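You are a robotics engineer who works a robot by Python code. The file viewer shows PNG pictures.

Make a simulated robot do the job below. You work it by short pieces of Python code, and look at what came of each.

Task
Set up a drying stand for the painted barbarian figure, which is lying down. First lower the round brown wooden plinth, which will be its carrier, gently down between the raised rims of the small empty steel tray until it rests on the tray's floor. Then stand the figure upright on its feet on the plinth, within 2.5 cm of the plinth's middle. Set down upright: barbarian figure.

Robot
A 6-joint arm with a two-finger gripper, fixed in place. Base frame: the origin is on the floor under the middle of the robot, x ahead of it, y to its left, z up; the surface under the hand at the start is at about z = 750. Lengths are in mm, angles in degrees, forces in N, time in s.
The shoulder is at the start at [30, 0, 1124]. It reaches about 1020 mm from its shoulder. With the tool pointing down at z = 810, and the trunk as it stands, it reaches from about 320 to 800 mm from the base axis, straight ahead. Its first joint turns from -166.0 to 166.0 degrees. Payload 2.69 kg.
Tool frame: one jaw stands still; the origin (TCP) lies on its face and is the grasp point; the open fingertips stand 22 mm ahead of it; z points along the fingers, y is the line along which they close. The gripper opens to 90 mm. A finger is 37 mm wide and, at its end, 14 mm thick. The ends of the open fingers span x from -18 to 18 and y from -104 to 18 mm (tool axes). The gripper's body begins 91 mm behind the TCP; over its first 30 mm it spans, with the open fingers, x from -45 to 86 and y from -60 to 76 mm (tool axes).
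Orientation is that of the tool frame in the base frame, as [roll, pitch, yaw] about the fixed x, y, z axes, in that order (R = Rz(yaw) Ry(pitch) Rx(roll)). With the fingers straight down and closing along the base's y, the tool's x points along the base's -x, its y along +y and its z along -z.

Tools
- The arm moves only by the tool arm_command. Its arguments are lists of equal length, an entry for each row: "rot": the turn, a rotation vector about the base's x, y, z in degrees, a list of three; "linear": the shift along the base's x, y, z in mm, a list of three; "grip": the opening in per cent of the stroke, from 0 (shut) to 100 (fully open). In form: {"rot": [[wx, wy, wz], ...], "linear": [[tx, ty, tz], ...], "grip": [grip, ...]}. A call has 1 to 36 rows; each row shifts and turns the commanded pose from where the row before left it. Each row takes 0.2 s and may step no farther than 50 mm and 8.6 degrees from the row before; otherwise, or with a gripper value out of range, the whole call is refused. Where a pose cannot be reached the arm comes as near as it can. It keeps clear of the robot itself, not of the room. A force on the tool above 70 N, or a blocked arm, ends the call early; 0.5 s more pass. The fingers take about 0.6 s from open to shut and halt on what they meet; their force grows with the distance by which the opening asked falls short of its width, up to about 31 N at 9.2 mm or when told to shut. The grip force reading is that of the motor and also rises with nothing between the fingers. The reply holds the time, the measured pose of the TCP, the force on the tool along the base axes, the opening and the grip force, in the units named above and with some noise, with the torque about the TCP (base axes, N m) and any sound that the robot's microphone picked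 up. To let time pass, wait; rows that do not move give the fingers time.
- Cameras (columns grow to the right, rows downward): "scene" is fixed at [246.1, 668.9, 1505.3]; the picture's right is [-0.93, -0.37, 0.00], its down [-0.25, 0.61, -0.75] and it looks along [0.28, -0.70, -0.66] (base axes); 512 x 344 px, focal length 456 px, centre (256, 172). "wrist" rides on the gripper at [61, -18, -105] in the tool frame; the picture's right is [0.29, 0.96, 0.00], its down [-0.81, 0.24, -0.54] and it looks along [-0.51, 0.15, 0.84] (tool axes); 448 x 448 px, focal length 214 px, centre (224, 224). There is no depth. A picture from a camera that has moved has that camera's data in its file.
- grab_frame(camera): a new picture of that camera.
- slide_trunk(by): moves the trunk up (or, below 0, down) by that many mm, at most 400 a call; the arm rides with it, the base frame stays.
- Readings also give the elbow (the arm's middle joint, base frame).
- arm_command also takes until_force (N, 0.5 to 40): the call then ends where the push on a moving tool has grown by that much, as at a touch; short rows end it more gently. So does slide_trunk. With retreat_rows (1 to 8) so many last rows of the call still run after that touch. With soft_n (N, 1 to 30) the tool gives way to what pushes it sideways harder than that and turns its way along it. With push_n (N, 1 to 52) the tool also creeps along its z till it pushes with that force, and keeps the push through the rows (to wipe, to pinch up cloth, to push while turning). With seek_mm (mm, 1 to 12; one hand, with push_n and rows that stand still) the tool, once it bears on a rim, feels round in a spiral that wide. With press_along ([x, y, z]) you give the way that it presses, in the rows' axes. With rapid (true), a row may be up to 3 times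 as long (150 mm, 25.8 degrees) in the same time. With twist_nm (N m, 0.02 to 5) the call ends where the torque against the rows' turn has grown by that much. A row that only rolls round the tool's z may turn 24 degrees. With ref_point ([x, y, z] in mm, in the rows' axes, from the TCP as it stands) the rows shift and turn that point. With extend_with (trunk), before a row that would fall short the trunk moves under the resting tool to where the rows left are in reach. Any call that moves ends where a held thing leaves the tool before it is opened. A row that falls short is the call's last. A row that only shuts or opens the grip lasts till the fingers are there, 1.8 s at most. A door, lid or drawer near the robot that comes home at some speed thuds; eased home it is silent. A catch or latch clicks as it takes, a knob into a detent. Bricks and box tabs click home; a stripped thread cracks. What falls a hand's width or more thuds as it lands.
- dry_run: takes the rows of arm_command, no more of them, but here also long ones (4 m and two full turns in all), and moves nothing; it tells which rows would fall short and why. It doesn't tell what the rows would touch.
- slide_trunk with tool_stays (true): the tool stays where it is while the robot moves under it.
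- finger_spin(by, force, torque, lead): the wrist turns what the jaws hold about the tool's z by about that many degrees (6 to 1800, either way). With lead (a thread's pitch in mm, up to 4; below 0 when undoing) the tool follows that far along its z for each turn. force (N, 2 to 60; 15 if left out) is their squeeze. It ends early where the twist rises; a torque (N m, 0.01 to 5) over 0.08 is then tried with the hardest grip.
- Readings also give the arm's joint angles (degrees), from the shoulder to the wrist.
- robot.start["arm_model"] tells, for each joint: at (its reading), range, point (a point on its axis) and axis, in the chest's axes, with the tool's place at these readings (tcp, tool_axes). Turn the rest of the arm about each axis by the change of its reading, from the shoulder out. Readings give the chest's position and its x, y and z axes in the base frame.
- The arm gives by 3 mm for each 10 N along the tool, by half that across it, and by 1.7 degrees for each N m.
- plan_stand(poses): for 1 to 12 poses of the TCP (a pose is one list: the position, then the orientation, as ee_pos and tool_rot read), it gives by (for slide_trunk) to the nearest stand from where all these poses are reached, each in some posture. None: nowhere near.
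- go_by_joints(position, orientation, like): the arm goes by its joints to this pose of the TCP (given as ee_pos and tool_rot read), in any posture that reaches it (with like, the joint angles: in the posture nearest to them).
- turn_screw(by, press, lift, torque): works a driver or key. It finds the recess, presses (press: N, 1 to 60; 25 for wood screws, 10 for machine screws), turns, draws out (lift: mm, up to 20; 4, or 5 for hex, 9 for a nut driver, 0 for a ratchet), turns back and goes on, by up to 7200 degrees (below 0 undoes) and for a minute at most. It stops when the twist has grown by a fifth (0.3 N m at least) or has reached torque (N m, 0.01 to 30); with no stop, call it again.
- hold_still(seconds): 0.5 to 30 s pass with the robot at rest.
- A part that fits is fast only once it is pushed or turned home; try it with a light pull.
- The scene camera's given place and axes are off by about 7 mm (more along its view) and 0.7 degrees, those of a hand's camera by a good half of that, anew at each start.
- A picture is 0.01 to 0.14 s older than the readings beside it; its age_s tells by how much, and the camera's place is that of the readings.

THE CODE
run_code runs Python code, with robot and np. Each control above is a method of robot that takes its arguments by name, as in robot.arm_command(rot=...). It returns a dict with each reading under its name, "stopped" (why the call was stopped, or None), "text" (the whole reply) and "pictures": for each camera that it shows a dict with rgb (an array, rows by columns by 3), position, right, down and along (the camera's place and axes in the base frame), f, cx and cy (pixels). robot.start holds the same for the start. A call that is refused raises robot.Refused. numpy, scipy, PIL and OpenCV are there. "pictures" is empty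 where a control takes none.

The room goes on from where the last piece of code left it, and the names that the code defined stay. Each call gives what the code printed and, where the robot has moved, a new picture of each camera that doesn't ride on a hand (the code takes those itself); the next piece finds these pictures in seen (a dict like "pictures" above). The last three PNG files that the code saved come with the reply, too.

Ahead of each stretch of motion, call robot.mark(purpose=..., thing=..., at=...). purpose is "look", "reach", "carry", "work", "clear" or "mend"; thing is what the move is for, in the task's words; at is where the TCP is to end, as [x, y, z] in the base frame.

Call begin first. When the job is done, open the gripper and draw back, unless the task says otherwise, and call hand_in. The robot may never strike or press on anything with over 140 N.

Request:
begin()

```text
The code runs in /workdir/runs/start0.
t: 0.0
ee_pos: [539.8, 118.2, 1072.9]
tool_rot: [180.0, -0.1, -180.0]
wrist_force: [-0.6, 0.5, 0.3]
ft_torque: [-0.03, 0.01, 0.01]
gripper_width: 90.2
grip_force: 0.0
joint angles: [-13.1, 21.4, 0.0, 102.1, 0.0, 56.4, 13.1]
elbow: [208.5, 43.9, 1487.4]
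trunk travel left (down, up): [-193.0, 347.0]
chest position: [3.3, 0.8, 1124.0]
chest axes: [[1.0, 0.0, -0.0028], [0.0, 1.0, -0.0005], [0.0028, 0.0005, 1.0]]
at 0 s; pictures: scene
```

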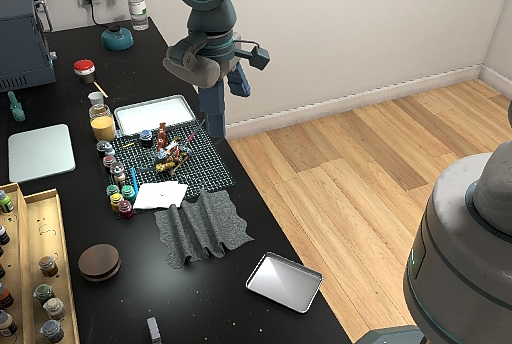

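```python
from PIL import Image
import json
print({k:v for k,v in robot.start.items() if k not in('pictures','text')})
s=robot.grab_frame(camera='scene'); w=robot.grab_frame(camera='wrist')
print(s['text']); 
S=s['pictures']['scene']; W=w['pictures']['wrist']
for P in (S,W): print({k:v for k,v in P.items() if k!='rgb'})
def save(P,name,k=3,box=None):
    im=Image.fromarray(np.asarray(P['rgb']).astype(np.uint8))
    if box: im=im.crop(box)
    im.resize((int(im.width*k),int(im.height*k)),Image.BICUBIC).save(name)
save(S,'s.png',3); save(W,'w.png',2); save(S,'s2.png',8,(120,105,220,205))
```

```text
{'stopped': None, 't': 0.0, 'ee_pos': [539.8, 118.2, 1072.9], 'tool_rot': [180.0, -0.1, -180.0], 'wrist_force': [-0.6, 0.5, 0.3], 'ft_torque': [-0.03, 0.01, 0.01], 'gripper_width': 90.2, 'grip_force': 0.0, 'joint angles': [-13.1, 21.4, 0.0, 102.1, 0.0, 56.4, 13.1], 'elbow': [208.5, 43.9, 1487.4], 'trunk travel left (down, up)': [-193.0, 347.0], 'chest position': [3.3, 0.8, 1124.0], 'chest axes': [[1.0, 0.0, -0.0028], [0.0, 1.0, -0.0005], [0.0028, 0.0005, 1.0]], 'arm_model': {'at': [-13.13, 21.36, 0.0, 102.13, -0.03, 56.42, 13.15], 'range': [[-164.0, 164.0], [-84.0, 118.0], [0.0, 0.0], [2.0, 147.0], [-164.0, 164.0], [-115.0, 115.0], [-172.0, 172.0]], 'point': [[27.4, -0.5, -172.4], [26.9, -0.6, 0.7], [69.7, 9.4, 114.2], [205.6, 41.1, 364.6], [324.2, 68.8, 331.8], [531.4, 117.1, 191.9], [531.7, 117.1, 121.9]], 'axis': [[0.0028, 0.0005, -1.0], [-0.2271, 0.9739, -0.0001], [0.0, 0.0, 0.0], [-0.2271, 0.9739, -0.0001], [0.8137, 0.1897, -0.5494], [-0.2274, 0.9738, -0.0006], [0.0044, 0.0004, -1.0]], 'slides': [False, False, False, False, False, False, False], 'tcp': [532.5, 117.2, -46.1], 'tool_axes': [[-1.0, 0.0, -0.0044], [0.0, 1.0, 0.0004], [0.0044, 0.0004, -1.0]]}}
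taken
{'position': array([ 246.1,  668.9, 1505.3]), 'right': array([-0.9272, -0.3745,  0.    ]), 'down': array([-0.2472,  0.612 , -0.7512]), 'along': array([ 0.2814, -0.6965, -0.6601]), 'f': 455.9, 'cx': 256.0, 'cy': 172.0, 'age_s': 0.058}
{'position': array([ 477.3,  101.9, 1178. ]), 'right': array([-2.885e-01,  9.575e-01, -2.000e-04]), 'down': array([0.8082, 0.2437, 0.5362]), 'along': array([ 0.5135,  0.1546, -0.8441]), 'f': 213.5, 'cx': 224.0, 'cy': 224.0, 'age_s': 0.028}
at 0 s; pictures: s.png, w.png, s2.png
```

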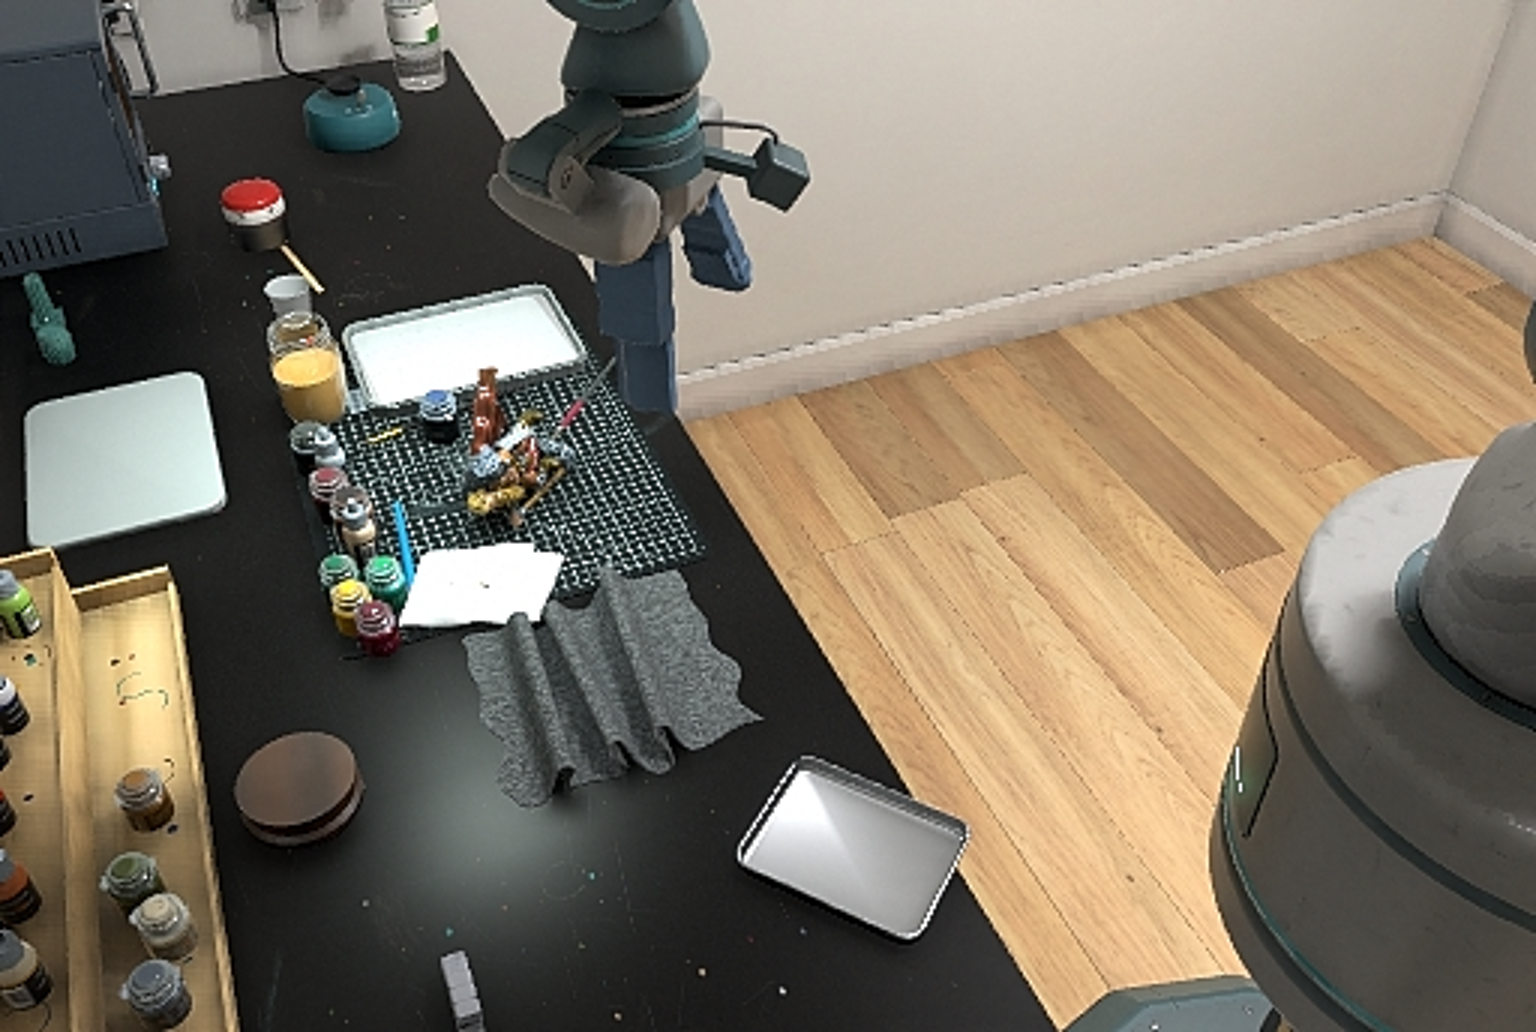

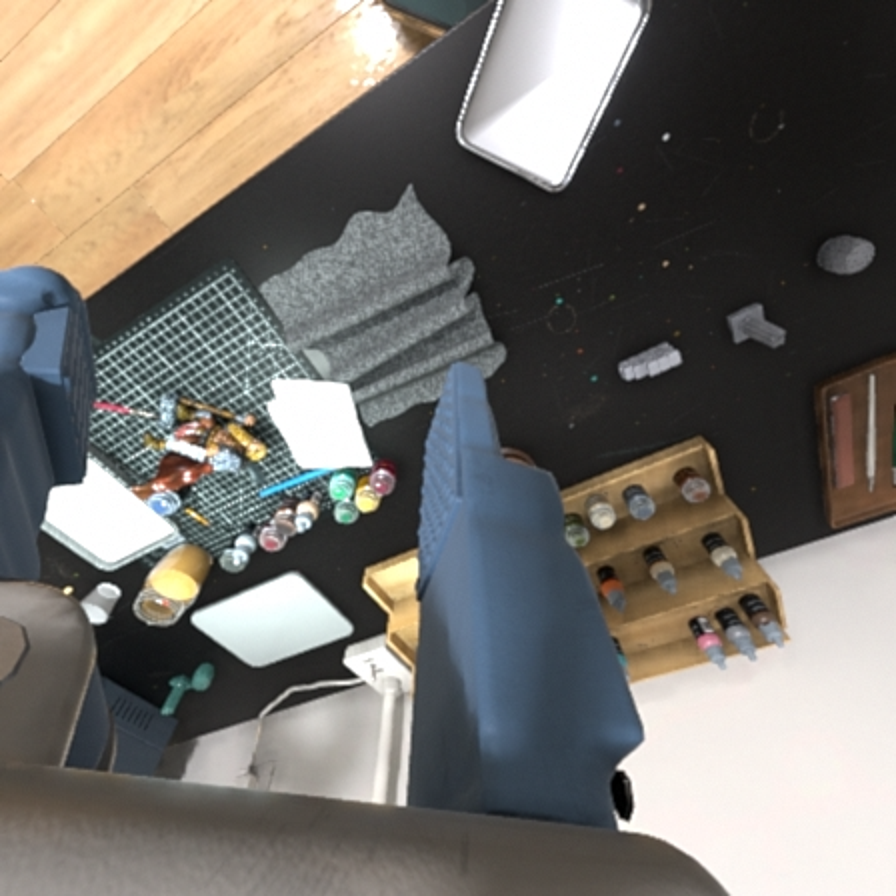

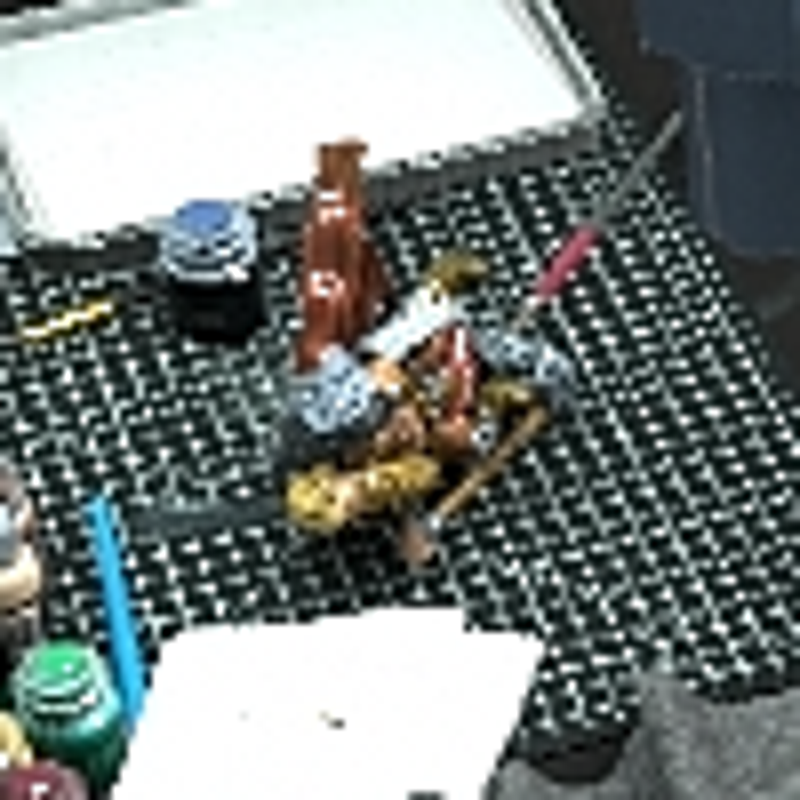

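```python
from scipy.spatial.transform import Rotation as Rot
from PIL import ImageDraw
import cv2
def ray(P,u,v):
    d=np.array(P['along'])+np.array(P['right'])*(u-P['cx'])/P['f']+np.array(P['down'])*(v-P['cy'])/P['f']
    return np.array(P['position'],float),d/np.linalg.norm(d)
def hit(P,u,v,z=750):
    o,d=ray(P,u,v); return o+d*(z-o[2])/d[2]
def proj(P,X):
    d=np.array(X,float)-P['position']; zz=d@P['along']
    return np.stack([P['cx']+P['f']*(d@P['right'])/zz,P['cy']+P['f']*(d@P['down'])/zz],-1)
def tri(*obs):
    A=np.zeros((3,3));b=np.zeros(3);rs=[]
    for P,u,v in obs:
        o,d=ray(P,u,v);M=np.eye(3)-np.outer(d,d);A+=M;b+=M@o;rs.append((o,M))
    X=np.linalg.solve(A,b)
    return X.round(1),[round(float(np.linalg.norm(M@(X-o))),1) for o,M in rs]
def zoom(P,name,box,k=8,step=10,pts=None):
    im=Image.fromarray(np.asarray(P['rgb']).astype(np.uint8)).crop(box)
    im=im.resize((int(im.width*k),int(im.height*k)),Image.BICUBIC)
    d=ImageDraw.Draw(im)
    for u in range((box[0]//step+1)*step,box[2],step):
        d.line([((u-box[0])*k,0),((u-box[0])*k,8)],fill=(255,255,0)); d.text(((u-box[0])*k+2,8),str(u),fill=(255,0,255))
    for v in range((box[1]//step+1)*step,box[3],step):
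        d.line([(0,(v-box[1])*k),(8,(v-box[1])*k)],fill=(255,255,0)); d.text((10,(v-box[1])*k-5),str(v),fill=(255,0,255))
    if pts is not None:
        for X in pts:
            u,v=proj(P,X); x=(u-box[0])*k;y=(v-box[1])*k
            d.ellipse([x-2,y-2,x+2,y+2],fill=(0,255,0))
    im.save(name)
def ortho(P,name,xr,yr,z=750,k=3):
    # up = +x, left = +y
    xs=np.arange(xr[1],xr[0],-1/k); ys=np.arange(yr[1],yr[0],-1/k)
    X,Y=np.meshgrid(xs,ys,indexing='ij'); uv=proj(P,np.stack([X,Y,np.full_like(X,z)],-1))
    im=cv2.remap(np.asarray(P['rgb']).astype(np.uint8),(uv[...,0]-.5).astype(np.float32),(uv[...,1]-.5).astype(np.float32),cv2.INTER_CUBIC)
    im=Image.fromarray(im); d=ImageDraw.Draw(im)
    for x in range(int(xr[0]//20+1)*20,int(xr[1]),20):
        d.text((10,(xr[1]-x)*k-5),str(x),fill=(255,0,255)); d.line([(0,(xr[1]-x)*k),(8,(xr[1]-x)*k)],fill=(255,255,0))
    for y in range(int(yr[0]//20+1)*20,int(yr[1]),20):
        d.text(((yr[1]-y)*k,10),str(y),fill=(255,0,255)); d.line([((yr[1]-y)*k,0),((yr[1]-y)*k,8)],fill=(255,255,0))
    im.save(name)
def avg(cam,n=8):
    ps=[robot.grab_frame(camera=cam)['pictures'][cam] for _ in range(n)]
    P=dict(ps[-1]); P['rgb']=np.mean([np.asarray(p['rgb'],float) for p in ps],0)
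    for k in('position','right','down','along'): P[k]=np.mean([p[k] for p in ps],0)
    return P
S=avg('scene');W=avg('wrist');S0=S;W0=W
zoom(S,'a.png',(65,230,135,300),12); zoom(S,'b.png',(235,240,335,325),10); zoom(W,'c.png',(40,180,150,280),9)
print(hit(S,100,262,770),hit(S,285,283),hit(S,172,160,765))
print(tri((S,781/3,990/3),(W,666/2,137/2)), tri((S,701/3,971/3),(W,641/2,207/2)), tri((S,592/3,875/3),(W,559/2,301/2)))
```

```text
[746.24984154 261.8291331  770.        ] [391.45618608 157.01885289 750.        ] [776.46677937 -75.19161164 765.        ]
(array([399.9, 265.6, 745. ]), [0.7, 0.7]) (array([450.1, 272.1, 744.6]), [0.5, 0.5]) (array([544.4, 236.4, 744.8]), [0.4, 0.4])
at 0 s; pictures: a.png, b.png, c.png
```

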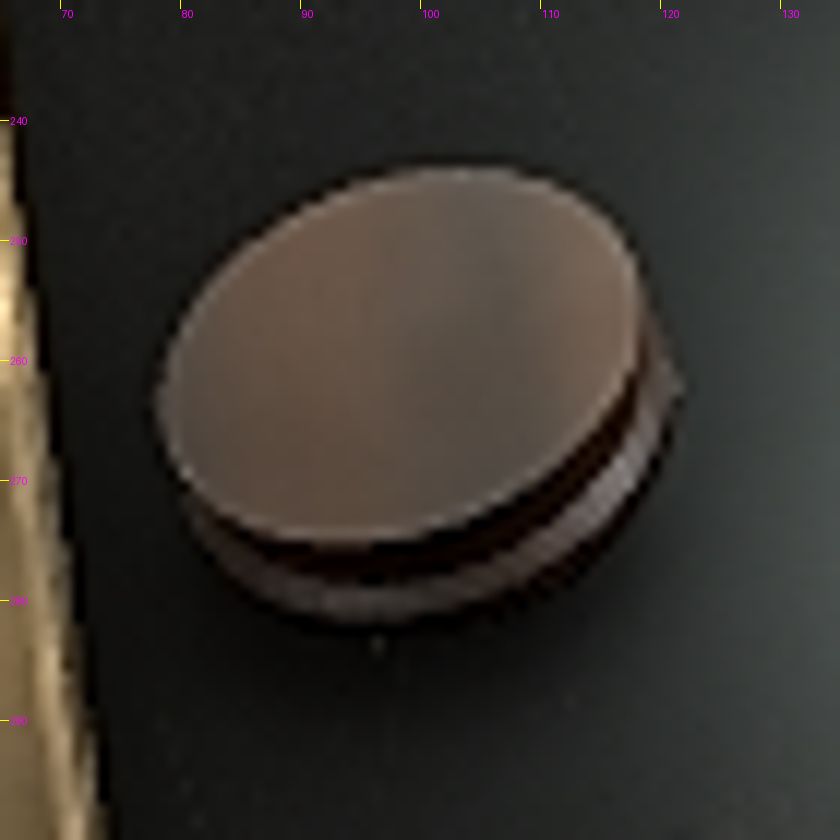

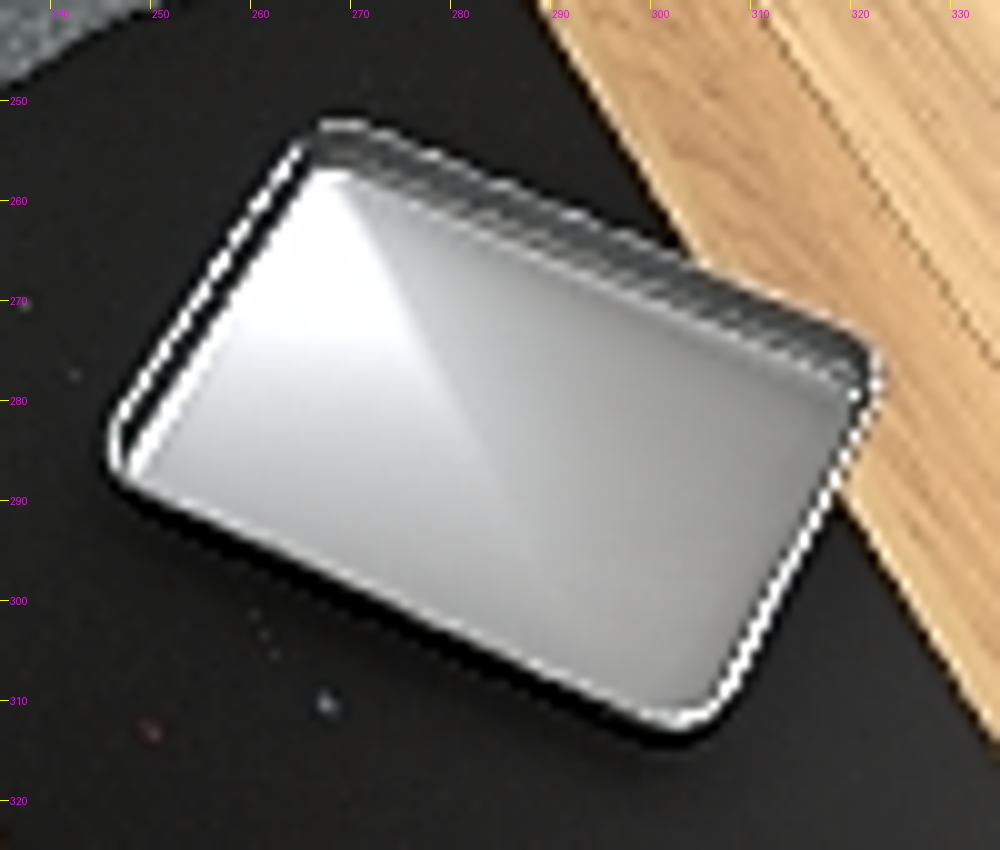

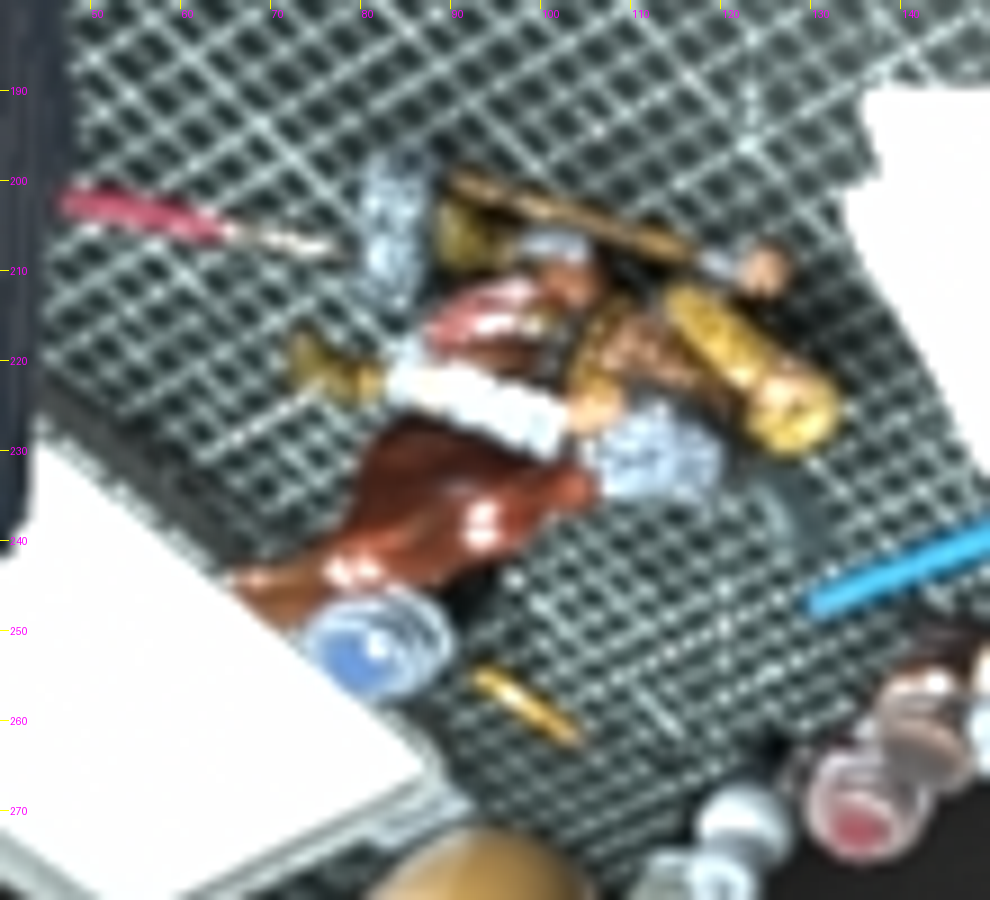

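```python
def circfit(pts):
    pts=np.array(pts)[:,:2];A=np.c_[2*pts,np.ones(len(pts))];b=(pts**2).sum(1)
    x=np.linalg.lstsq(A,b,rcond=None)[0];r=np.sqrt(x[2]+x[0]**2+x[1]**2)
    return x[:2].round(1),round(r,1),round(float(np.std(np.linalg.norm(pts-x[:2],axis=1))),2)
top=[(157,405),(180,330),(240,252),(330,192),(460,166),(560,184),(620,235),(642,310),(615,400),(540,480),(450,525),(340,545),(240,524),(178,470)]
top=[(65+x/12,230+y/12) for x,y in top]
fl=[(195,530),(250,590),(370,622),(480,598),(580,535),(650,460),(682,385)]
fl=[(65+x/12,230+y/12) for x,y in fl]
for z in(760,765,770,775,780): print(z,circfit([hit(S,u,v,z) for u,v in top]))
for z in(745,750,755,760): print('fl',z,circfit([hit(S,u,v,z) for u,v in fl]))
ortho(S,'a.png',(280,520),(40,280),760,4); ortho(W,'b.png',(280,520),(40,280),760,4); ortho(S,'c.png',(300,1000),(-300,450),748,1.5)
```

```text
760 (array([760.1, 251.3]), np.float64(39.8), 0.29)
765 (array([756.7, 254.1]), np.float64(39.6), 0.28)
770 (array([753.2, 256.9]), np.float64(39.3), 0.28)
775 (array([749.8, 259.7]), np.float64(39.0), 0.28)
780 (array([746.3, 262.5]), np.float64(38.8), 0.28)
fl 745 (array([757.8, 252.6]), np.float64(41.4), 0.68)
fl 750 (array([754.5, 255.4]), np.float64(41.1), 0.68)
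fl 755 (array([751.1, 258.1]), np.float64(40.9), 0.67)
fl 760 (array([747.7, 260.9]), np.float64(40.6), 0.67)
at 0 s; pictures: a.png, b.png, c.png
```

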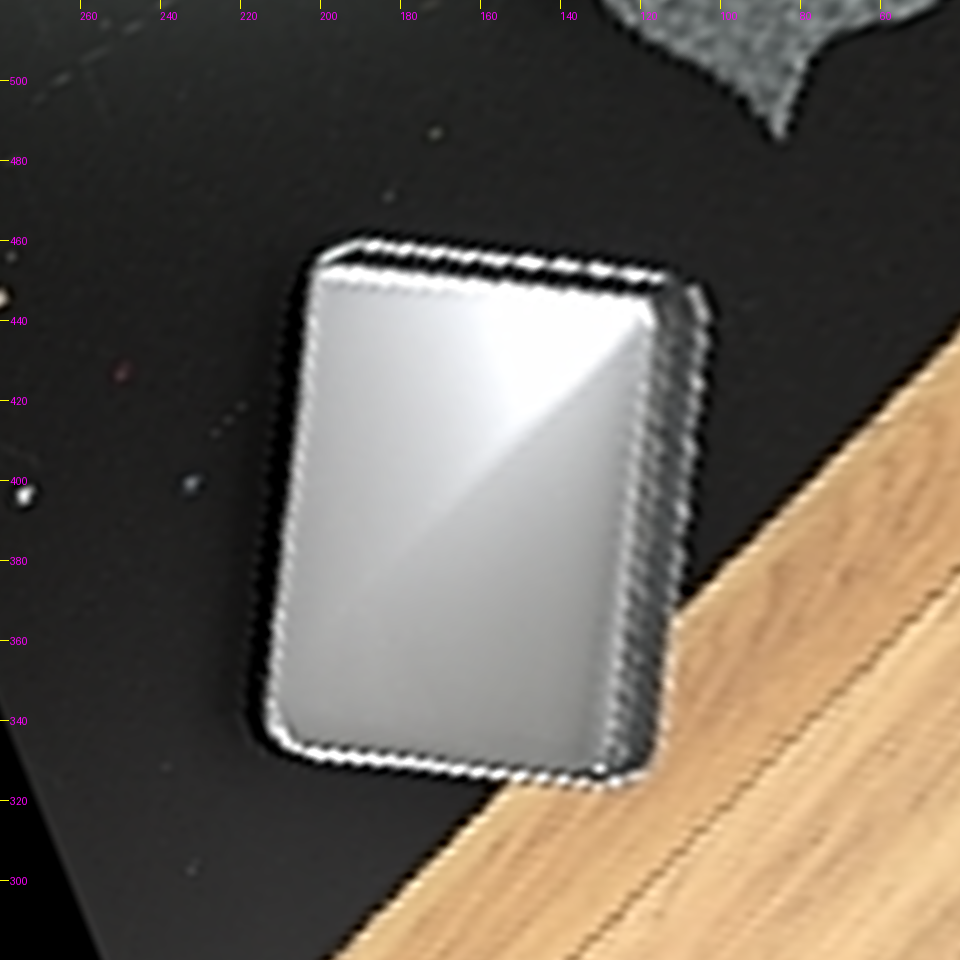

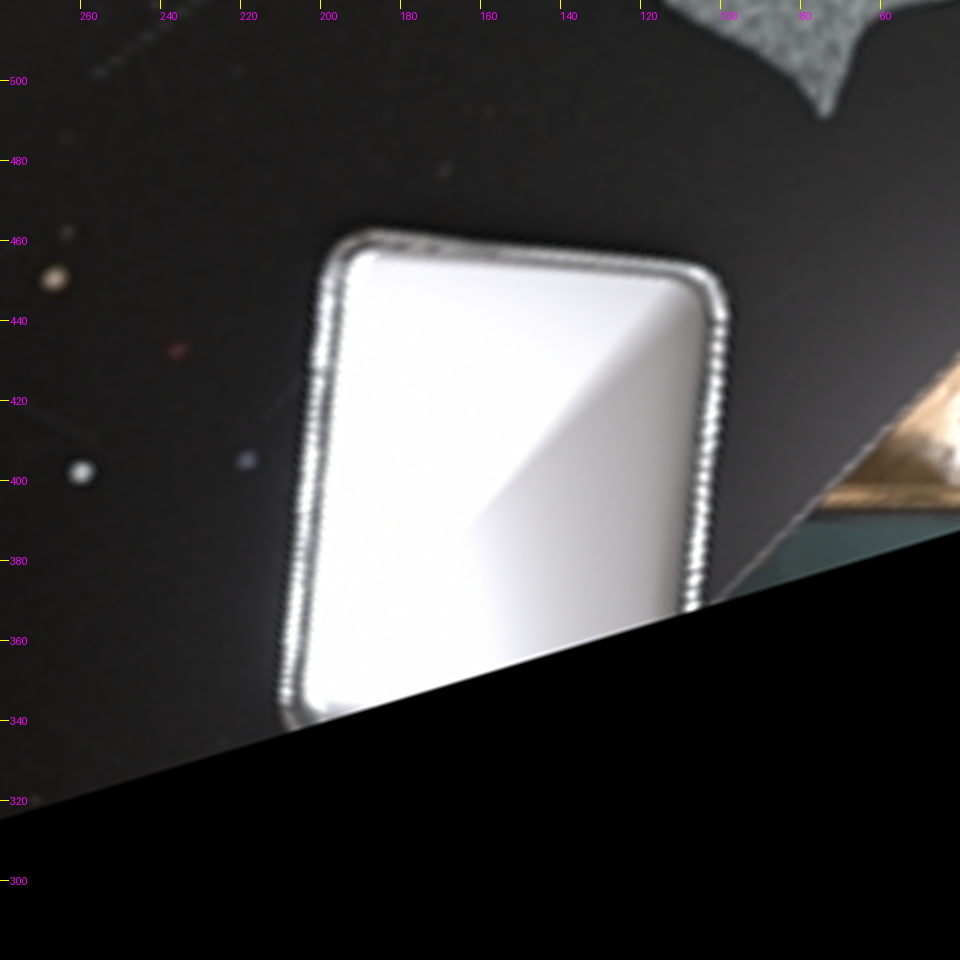

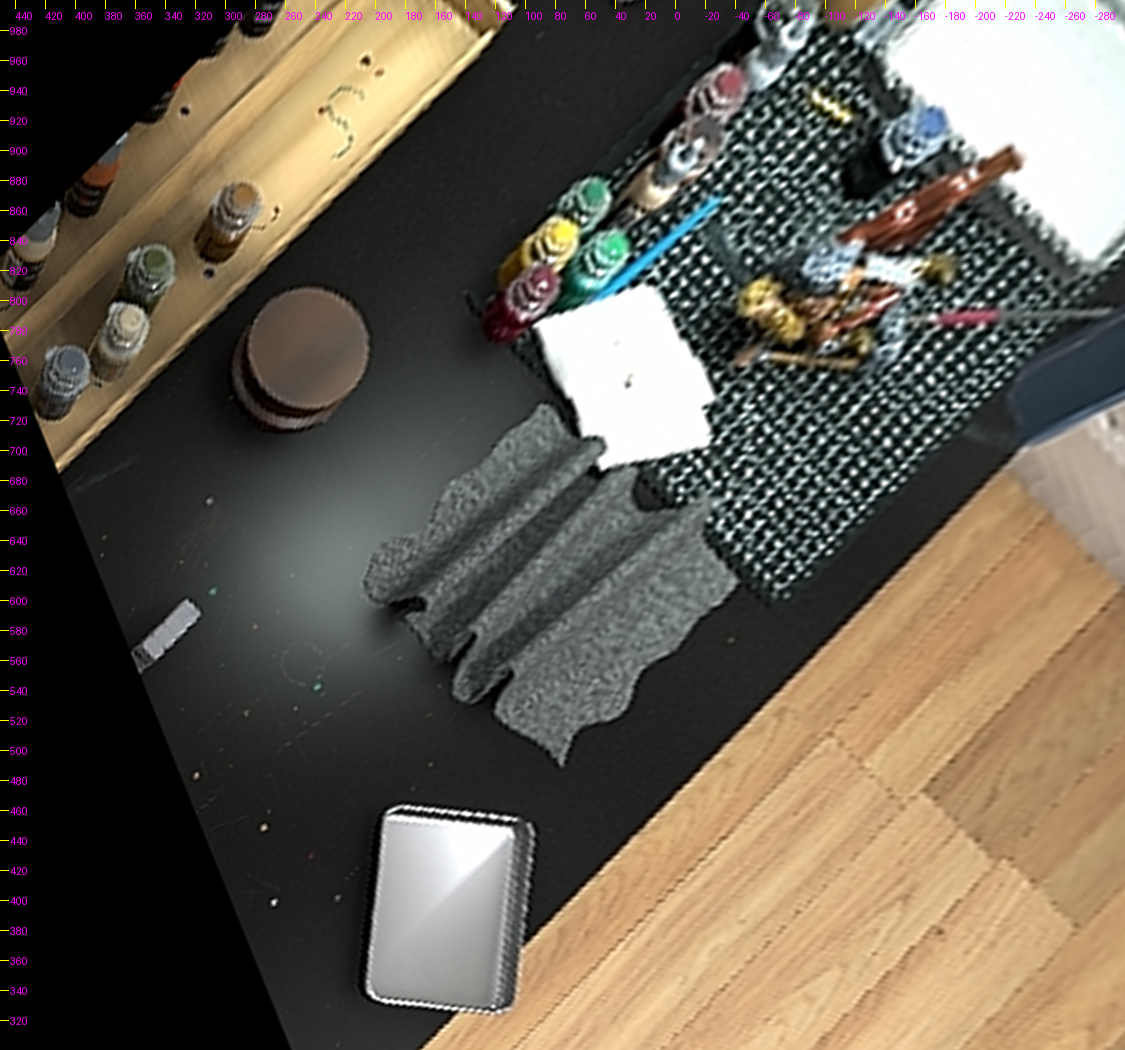

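```python
kp={'head':((159.4,167.1),(128.3,226.1)),'capetip':((162.5,123.8),(66.7,245.6)),'hand':((171.9,173.1),(125,209.8)),'foot1':((176.9,139),(75,220.6)),'foot2':((183.1,154.4),(91.7,206.1)),'shoulder':((161.3,154),(112.2,230.6)),'hammer':((185.6,149.4),(83.9,205)),'hand2':((168.1,151.9),(105.6,225.6)),'bluepot':((145.6,133.1),(79.5,253.5))}
for k,(a,b) in kp.items(): print(k,tri((S,*a),(W,*b)))
zoom(S,'a.png',(140,115,205,185),14)
def Rdown(psi): # psi: turn about z from start orientation
    return Rot.from_euler('z',psi,degrees=True)*Rot.from_matrix(np.diag([-1,1,-1.]))
def eul(R): return R.as_euler('xyz',degrees=True).round(2).tolist()
for psi in (-95,85,-50,40,0):
    print(psi, robot.plan_stand(poses=[[753,297,780]+eul(Rdown(psi)),[793,257,780]+eul(Rdown(psi)),[353,160,780]+eul(Rdown(psi))])['text'])
```

```text
head (array([783.8, -26.9, 779.4]), [2.2, 2.2])
capetip (array([ 824.8, -125. ,  834.4]), [2.9, 2.9])
hand (array([764.1, -46.6, 749.7]), [1.8, 1.8])
foot1 (array([ 794. , -132.9,  788.8]), [2.9, 2.9])
foot2 (array([ 769. , -114.1,  758.4]), [2.5, 2.5])
shoulder (array([790.5, -52.8, 799. ]), [2.0, 2.0])
hammer (array([ 766.9, -126.6,  765.7]), [1.7, 1.7])
hand2 (array([779.3, -65.5, 800.3]), [2.8, 2.8])
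bluepot (array([ 886.2, -127.8,  788.2]), [4.6, 4.6])
-95 by: None
85 by: None
-50 by: None
40 by: None
0 by: None
at 0 s; pictures: scene, a.png
```

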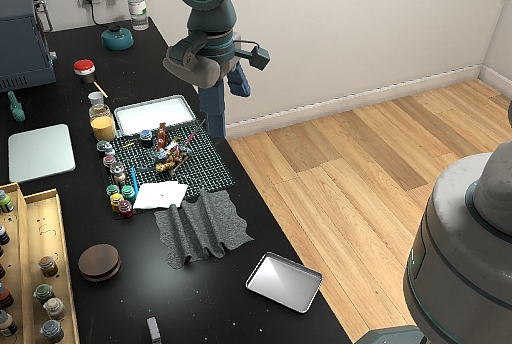

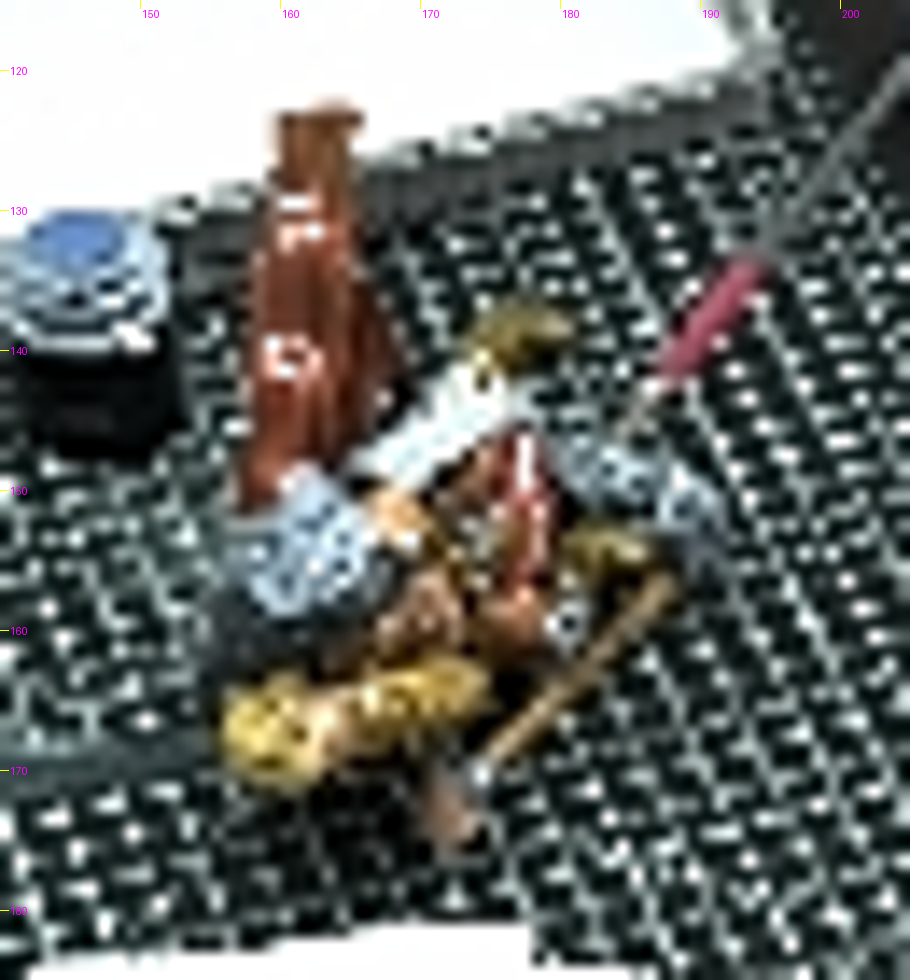

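```python
AM=robot.start['arm_model']
from scipy.optimize import least_squares
CH0=np.array(robot.start['chest position']); CHA=np.array(robot.start['chest axes']).T
def fk(q,dz=0,full=False):
    p=np.array(AM['tcp'],float);R=np.array(AM['tool_axes'],float).T
    pts=[np.array(x,float) for x in AM['point']]
    for i in range(6,-1,-1):
        a=np.array(AM['axis'][i]); 
        if not a.any(): continue
        Q=Rot.from_rotvec(a/np.linalg.norm(a)*np.radians(q[i]-AM['at'][i])).as_matrix(); c=np.array(AM['point'][i])
        p=Q@(p-c)+c;R=Q@R
        for j in range(i+1,7): pts[j]=Q@(pts[j]-c)+c
    o=CH0+[0,0,dz]
    if full: return CHA@p+o,CHA@R,[CHA@x+o for x in pts]
    return CHA@p+o,CHA@R
idx=[0,1,3,4,5,6]; lo=np.array(AM['range'])[idx,0];hi=np.array(AM['range'])[idx,1]
def ik(p,R,dz=0,q0=None):
    q0=np.array(AM['at'] if q0 is None else q0,float)
    def f(x):
        q=np.zeros(7);q[idx]=x;pp,RR=fk(q,dz)
        return np.r_[pp-p,300*(Rot.from_matrix(RR)*R.inv()).as_rotvec()]
    r=least_squares(f,np.clip(q0[idx],lo+.01,hi-.01),bounds=(lo,hi))
    q=np.zeros(7);q[idx]=r.x
    return q.round(1),round(float(np.linalg.norm(r.fun)),1)
print(fk(AM['at']))
for dz in (0,-100,-190):
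  for p,psi in(([753,297,780],0),([793,257,780],-90),([713,257,780],90),([740,295,780],19),([353,160,780],85),([433,153,780],-95)):
    print(dz,p,psi,ik(np.array(p),Rdown(psi),dz), robot.plan_stand(poses=[p+eul(Rdown(psi))])['text'] if dz==0 else '')
```

```text
(array([ 535.67092,  117.97695, 1076.3504 ]), array([[-1.00001232e+00,  1.12000000e-06,  1.60000000e-03],
       [-2.20000000e-06,  1.00000020e+00, -1.00000000e-04],
       [-1.60000000e-03, -1.00000000e-04, -1.00001252e+00]]))
0 [753, 297, 780] 0 (array([-22.3,  92.2,   0. ,  11.6,   0. ,  75.8,  22.3]), 3.5) by: None
0 [793, 257, 780] -90 (array([-18.6,  92.1,   0. ,  11.6,   0. ,  73.7, 108.6]), 21.9) by: None
0 [713, 257, 780] 90 (array([-20.6,  73.7,   0. ,  51.4,   0. ,  54.9, -69.4]), 0.0) by: -100.0
0 [740, 295, 780] 19 (array([-22.6,  84.4,   0. ,  28.1,   0. ,  67.5,   3.6]), 0.0) by: None
0 [353, 160, 780] 85 (array([-26.3,  43.6,   0. , 134.5,  -0. ,   1.9, -58.6]), 0.0) by: 0.0
0 [433, 153, 780] -95 (array([-20.8,  46.1,   0. , 122.8,  -0. ,  11.2, 115.8]), 0.0) by: 0.0
-100 [753, 297, 780] 0 (array([-22.3,  80.3,   0. ,  21.1,   0. ,  78.5,  22.3]), 0.0) 
-100 [793, 257, 780] -90 (array([-18.6,  84.9,   0. ,  11.6,   0. ,  81.6, 108.6]), 16.3) 
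-100 [713, 257, 780] 90 (array([-20.6,  64.3,   0. ,  54.6,   0. ,  61.1, -69.4]), 0.0) 
-100 [740, 295, 780] 19 (array([-22.6,  74. ,   0. ,  34.4,   0. ,  71.6,   3.6]), 0.0) 
-100 [353, 160, 780] 85 (array([-26.3,  27.2,   0. , 137.1,  -0. ,  15.8, -58.7]), 0.0) 
-100 [433, 153, 780] -95 (array([-20.8,  32. ,   0. , 125.1,  -0. ,  22.9, 115.8]), 0.0) 
-190 [753, 297, 780] 0 (array([-22.3,  78.3,   0. ,  11.6,   0. ,  89.9,  22.3]), 1.3) 
-190 [793, 257, 780] -90 (array([-18.6,  78.5,   0. ,  11.6,   0. ,  87.6, 108.6]), 19.7) 
-190 [713, 257, 780] 90 (array([-20.6,  58.2,   0. ,  52.7,   0. ,  69.1, -69.4]), 0.0) 
-190 [740, 295, 780] 19 (array([-22.6,  69. ,   0. ,  30.8,   0. ,  80.2,   3.6]), 0.0) 
-190 [353, 160, 780] 85 (array([-26.3,  13.7,   0. , 135.5,   0. ,  30.8, -58.7]), 0.0) 
-190 [433, 153, 780] -95 (array([-20.8,  20.8,   0. , 123.7,   0. ,  35.5, 115.8]), 0.0)
at 0 s; pictures: scene
```

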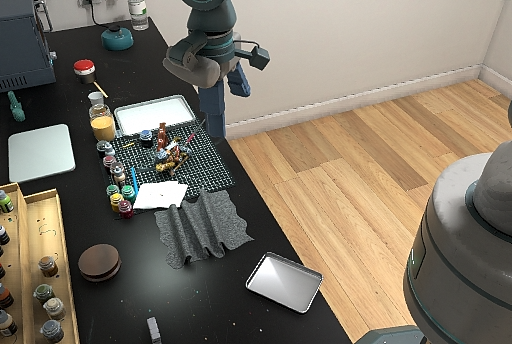

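```python
p0=np.array(robot.start['ee_pos']);R0=Rot.from_euler('xyz',robot.start['tool_rot'],degrees=True)
tp=[[x,y,z] for x in(-18,18) for y in(0,18,-90,-104) for z in(22,)]+[[0,0,0],[0,-90,0]]
pts=[p0+R0.apply(t) for t in tp]
zoom(S,'a.png',(155,0,285,150),7,pts=pts); zoom(W,'b.png',(0,100,340,448),3,20,pts=pts)
def dry(seq,p=None,R=None):
    p=cur_p if p is None else p; R=cur_R if R is None else R
    rot=[];lin=[]
    for q,Q in seq:
        rot.append((Q*R.inv()).as_rotvec(degrees=True).tolist());lin.append((np.array(q)-p).tolist());p=np.array(q,float);R=Q
    return robot.dry_run(rot=rot,linear=lin,grip=[100]*len(rot))['text']
cur_p=p0.copy();cur_R=R0
print(dry([([715,279,860],Rdown(60)),([715,279,778],Rdown(60)),([715,279,850],Rdown(60)),([353,160,850],Rdown(85)),([353,160,778],Rdown(85))]))
```

```text
every row is in reach
at 0 s; pictures: scene, a.png, b.png
```

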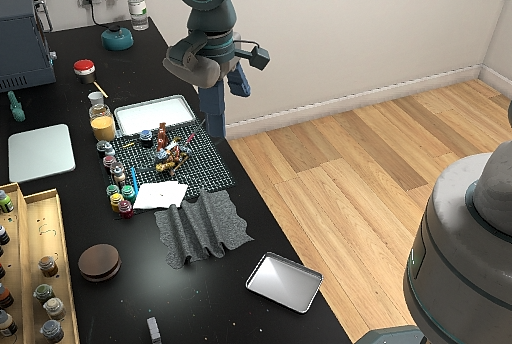

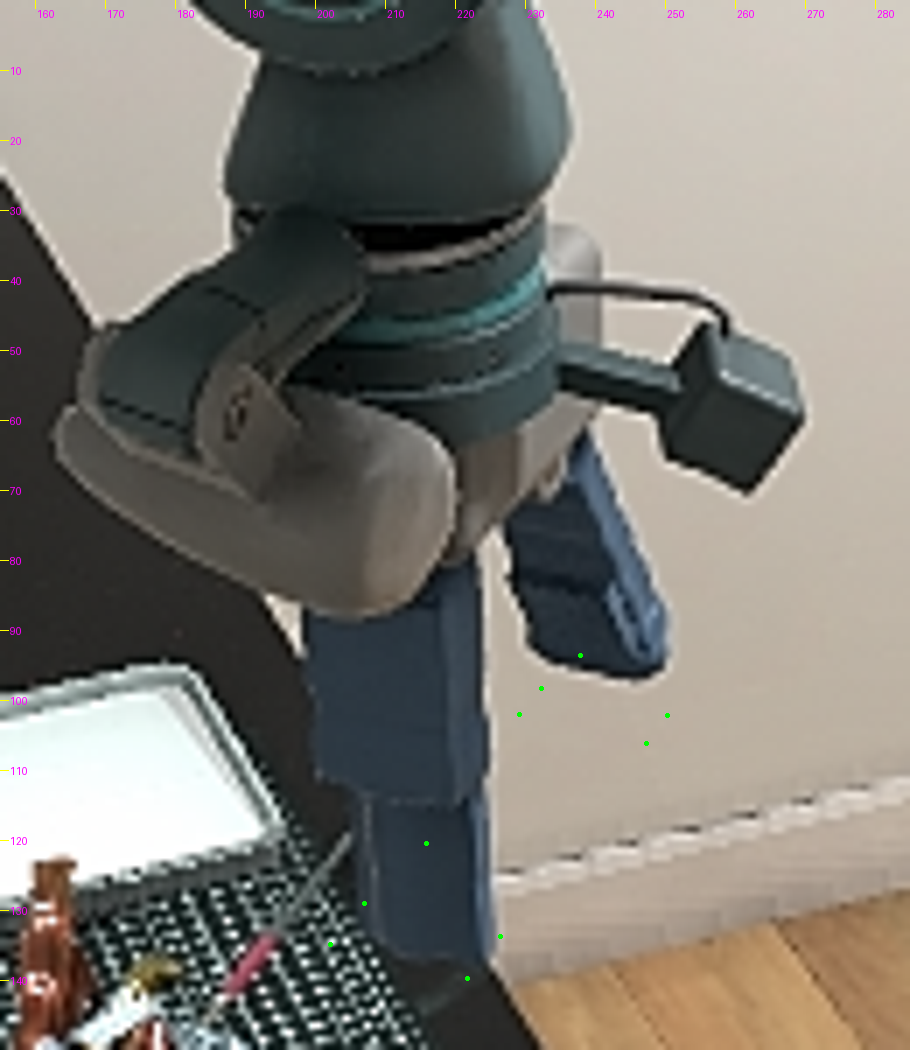

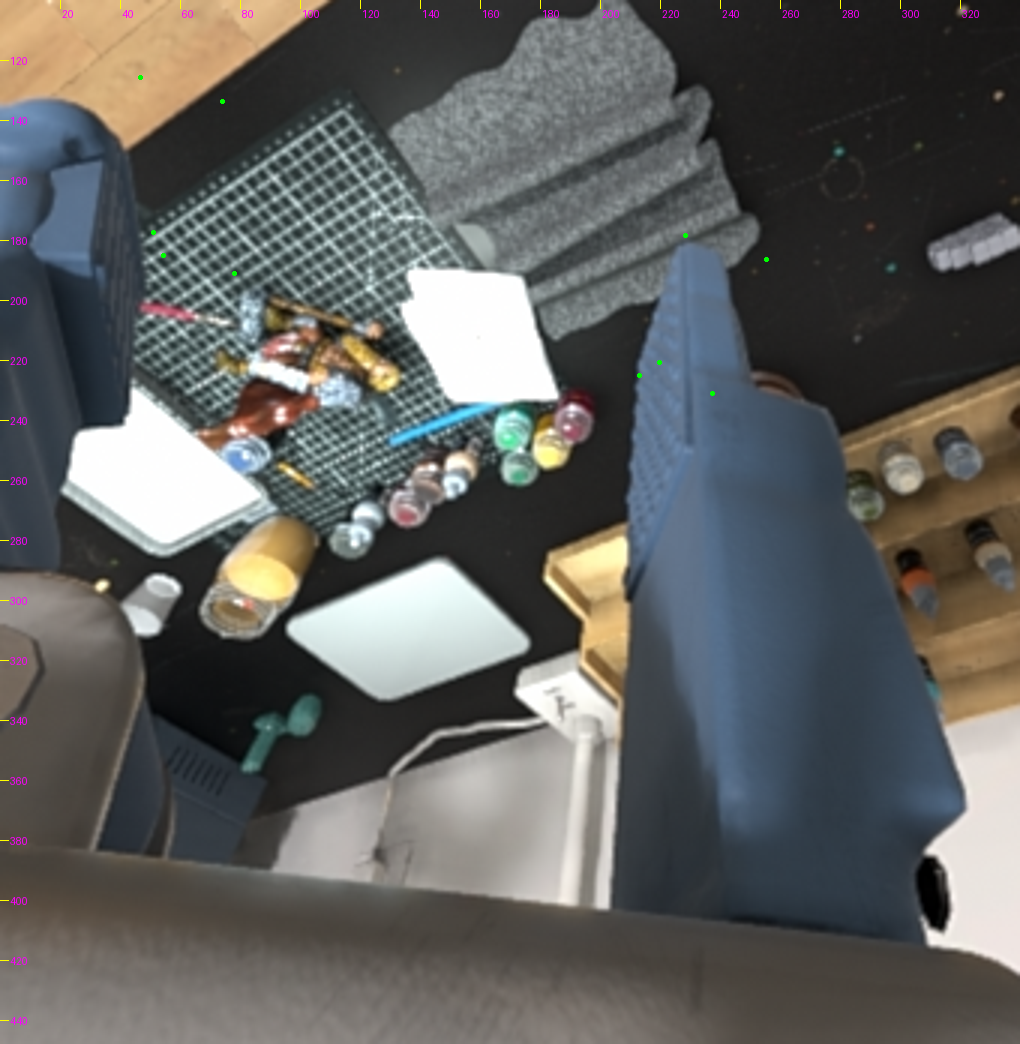

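```python
def toolcam(P,p,R):
    Q=dict(P);Q['position']=R.inv().apply(P['position']-p)
    for k in('right','down','along'):Q[k]=R.inv().apply(P[k])
    return Q
WT=toolcam(W,p0,R0);ST=toolcam(S,p0,R0)
print({k:WT[k] for k in('position','right','down','along')})
def hitx(P,u,v,x):
    o,d=ray(P,u,v);return (o+d*(x-o[0])/d[0]).round(1)
for n,uv in dict(pin=(25,149),padtip=(35,154),padbase=(32,191),tip=(20,134),tip2=(41,150),fixtip=(226,182),fixtip2=(238,183),fixpadbase=(229,250)).items():
    print(n,[hitx(WT,*uv,x).tolist() for x in(12,15,18)])
for n,uv in dict(padtipfar=(48,195),padbasefar=(42,240),fixtipfar=(213,218),fixbasefar=(209,298)).items():
    print(n,[hitx(WT,*uv,x).tolist() for x in(-12,-15,-18)])
print(tri((WT,25,149),(ST,247.5,91.5)))
W2=dict(W);W2['rgb']=np.clip(255*(W['rgb']/255)**0.6,0,255)
zoom(W2,'a.png',(0,120,120,400),4,20);zoom(W2,'b.png',(190,160,330,420),4,20)
```

```text
{'position': array([  62.68333882,  -16.3       , -104.9907569 ]), 'right': array([2.88499212e-01, 9.57500000e-01, 7.03526929e-04]), 'down': array([-0.80726292,  0.2437    , -0.53760976]), 'along': array([-0.51497245,  0.1546    ,  0.84320249])}
pin [[12.0, -99.7, -0.5], [15.0, -94.8, -6.7], [18.0, -89.8, -12.9]]
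padtip [[12.0, -93.8, -2.9], [15.0, -89.2, -8.9], [18.0, -84.6, -15.0]]
padbase [[12.0, -74.4, -32.8], [15.0, -70.9, -37.0], [18.0, -67.5, -41.3]]
tip [[12.0, -113.4, 15.3], [15.0, -107.7, 8.2], [18.0, -101.9, 1.1]]
tip2 [[12.0, -95.2, 3.1], [15.0, -90.5, -3.3], [18.0, -85.8, -9.7]]
fixtip [[12.0, 0.3, 31.1], [15.0, -0.7, 23.0], [18.0, -1.7, 15.0]]
fixtip2 [[12.0, 9.1, 35.7], [15.0, 7.6, 27.3], [18.0, 6.1, 19.0]]
fixpadbase [[12.0, 1.0, -40.0], [15.0, -0.0, -43.8], [18.0, -1.1, -47.7]]
padtipfar [[-12.0, -93.8, 1.3], [-15.0, -97.0, 5.6], [-18.0, -100.1, 9.9]]
padbasefar [[-12.0, -74.8, -32.0], [-15.0, -77.1, -29.1], [-18.0, -79.5, -26.2]]
fixtipfar [[-12.0, -1.8, 21.4], [-15.0, -1.2, 26.5], [-18.0, -0.6, 31.6]]
fixbasefar [[-12.0, -0.6, -44.8], [-15.0, 0.1, -42.4], [-18.0, 0.7, -40.0]]
(array([ 14.9, -96.6,  -4.4]), [0.9, 0.9])
at 0 s; pictures: a.png, b.png
```

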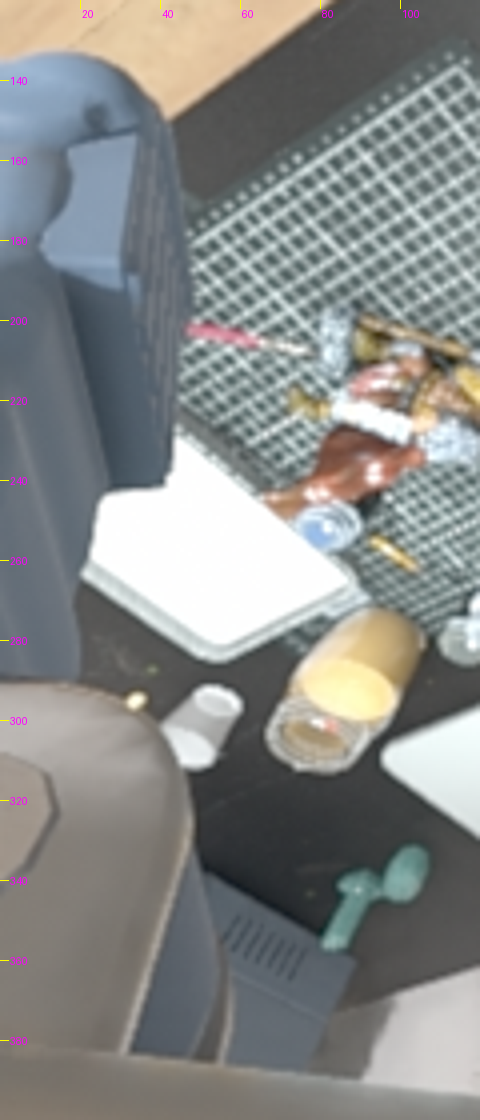

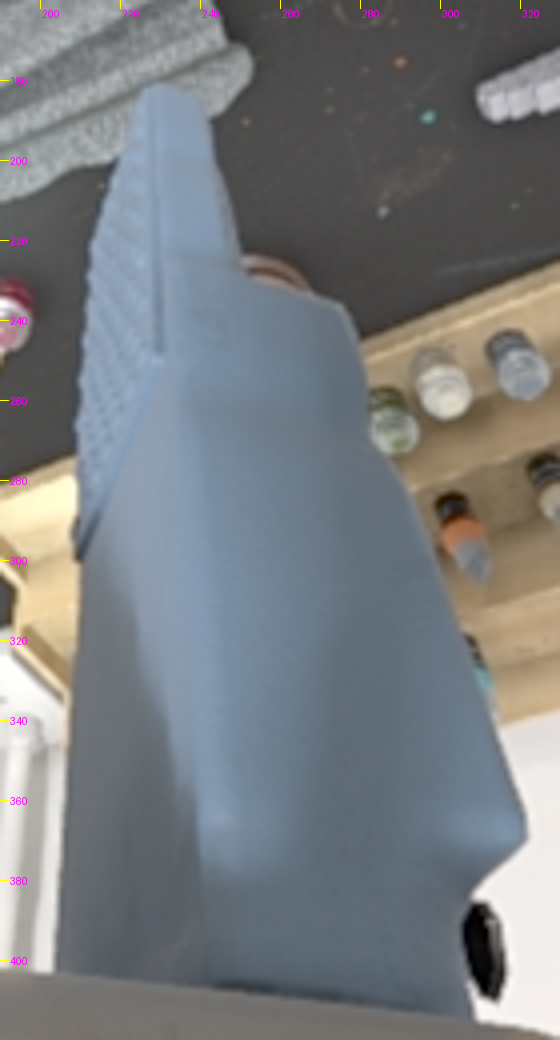

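```python
def Rg(psi,t): # lean so that tool dir (0,-sin t,cos t) points down
    return Rdown(psi)*Rot.from_euler('x',-t,degrees=True)
print(Rg(-110,13).apply([0,-np.sin(np.radians(13)),np.cos(np.radians(13))]), Rg(-110,13).as_matrix().round(2))
print(dry([([793,242,850],Rg(-110,13)),([793,242,776],Rg(-110,13)),([793,242,850],Rg(-110,13)),([433,153,850],Rg(-95,13)),([433,153,778],Rg(-95,13))]))
print(ik(np.array([793,242,776]),Rg(-110,13)))
from scipy.spatial.transform import Slerp
from scipy.interpolate import PchipInterpolator
LOG=[]
def state(r):
    global cur_p,cur_R,last
    last=r;cur_p=np.array(r['ee_pos'],float);cur_R=Rot.from_euler('xyz',r['tool_rot'],degrees=True)
def rows(way,vmax=40,wmax=7.5,p=None,R=None,nmin=2,blend=0.12):
    # way: list of (pos,R,grip); rounded corners, eased ends
    p=cur_p if p is None else p;R=cur_R if R is None else R
    P=np.array([p]+[w[0] for w in way],float);Rs=Rot.concatenate([R]+[w[1] for w in way]);G=np.array([cur_g]+[w[2] for w in way],float)
    d=[max(np.linalg.norm(P[i+1]-P[i])/vmax,np.degrees((Rs[i+1]*Rs[i].inv()).magnitude())/wmax,1e-3) for i in range(len(way))]
    T=np.r_[0,np.cumsum(d)];L=T[-1]
    n=max(nmin,int(np.ceil(L+min(L*0.6,2.2))))
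    w=np.minimum(1,np.minimum(np.arange(1,n+1),np.arange(n,0,-1))/3.0);s=np.cumsum(w)/w.sum()*L;s[-1]=L
    sl=Slerp(T,Rs);out=[]
    for t in s:
        h=min(max(1.0,blend*L),t,L-t) if len(way)>1 else 0
        tt=np.clip(np.linspace(t-h,t+h,9),0,L)
        out.append((np.array([np.interp(tt,T,P[:,k]).mean() for k in range(3)]),sl(tt).mean(),float(np.interp(t,T,G))))
    rot=[];lin=[];g=[]
    for q,Q,gg in out:
        rot.append((Q*R.inv()).as_rotvec(degrees=True).tolist());lin.append((q-p).tolist());g.append(gg);p=q;R=Q
    return dict(rot=rot,linear=lin,grip=g),out
cur_g=100.
def brief(r): print({k:r.get(k) for k in('stopped','t','ee_pos','tool_rot','wrist_force','ft_torque','gripper_width','grip_force','joint angles','trunk travel left (down, up)')})
def go(way,vmax=40,wmax=7.5,nmin=2,**kw):
    global cur_g
    a,out=rows(way,vmax,wmax,nmin=nmin)
    r=robot.arm_command(**a,**kw);state(r);cur_g=way[-1][2];brief(r);return r
VIEWS={'S0':S0,'W0':W0};W0['p']=p0;W0['R']=R0
def wr(name):
    P=avg('wrist',6);P['p']=cur_p.copy();P['R']=cur_R;VIEWS[name]=P;return P
a,out=rows([([793,242,850],Rg(-110,13),100)])
print(len(out),np.linalg.norm(a['rot'],axis=1).round(1),np.linalg.norm(a['linear'],axis=1).round(1))
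```

```text
[ 5.20198801e-19  3.07186666e-17 -1.00000000e+00] [[ 0.34  0.92  0.21]
 [ 0.94 -0.33 -0.08]
 [ 0.    0.22 -0.97]]
would fall short: row 4, 5 (row 4: joint 6 at its end (1 is at the shoulder); short by 13.0 mm and 1.0 degrees; another posture of the arm reaches the last pose; with extend_with the robot looks for a place from which the rows are in reach)
(array([-20.1,  81.8,   0. ,  35.2, -10.4,  53.4, 135.6]), 0.0)
17 [2.5 4.9 7.4 7.4 7.4 7.4 7.4 7.4 7.4 7.4 7.4 7.4 7.4 7.4 7.4 4.9 2.5] [ 8. 16. 24. 24. 24. 24. 24. 24. 24. 24. 24. 24. 24. 24. 24. 16.  8.]
at 0 s; pictures: scene
```

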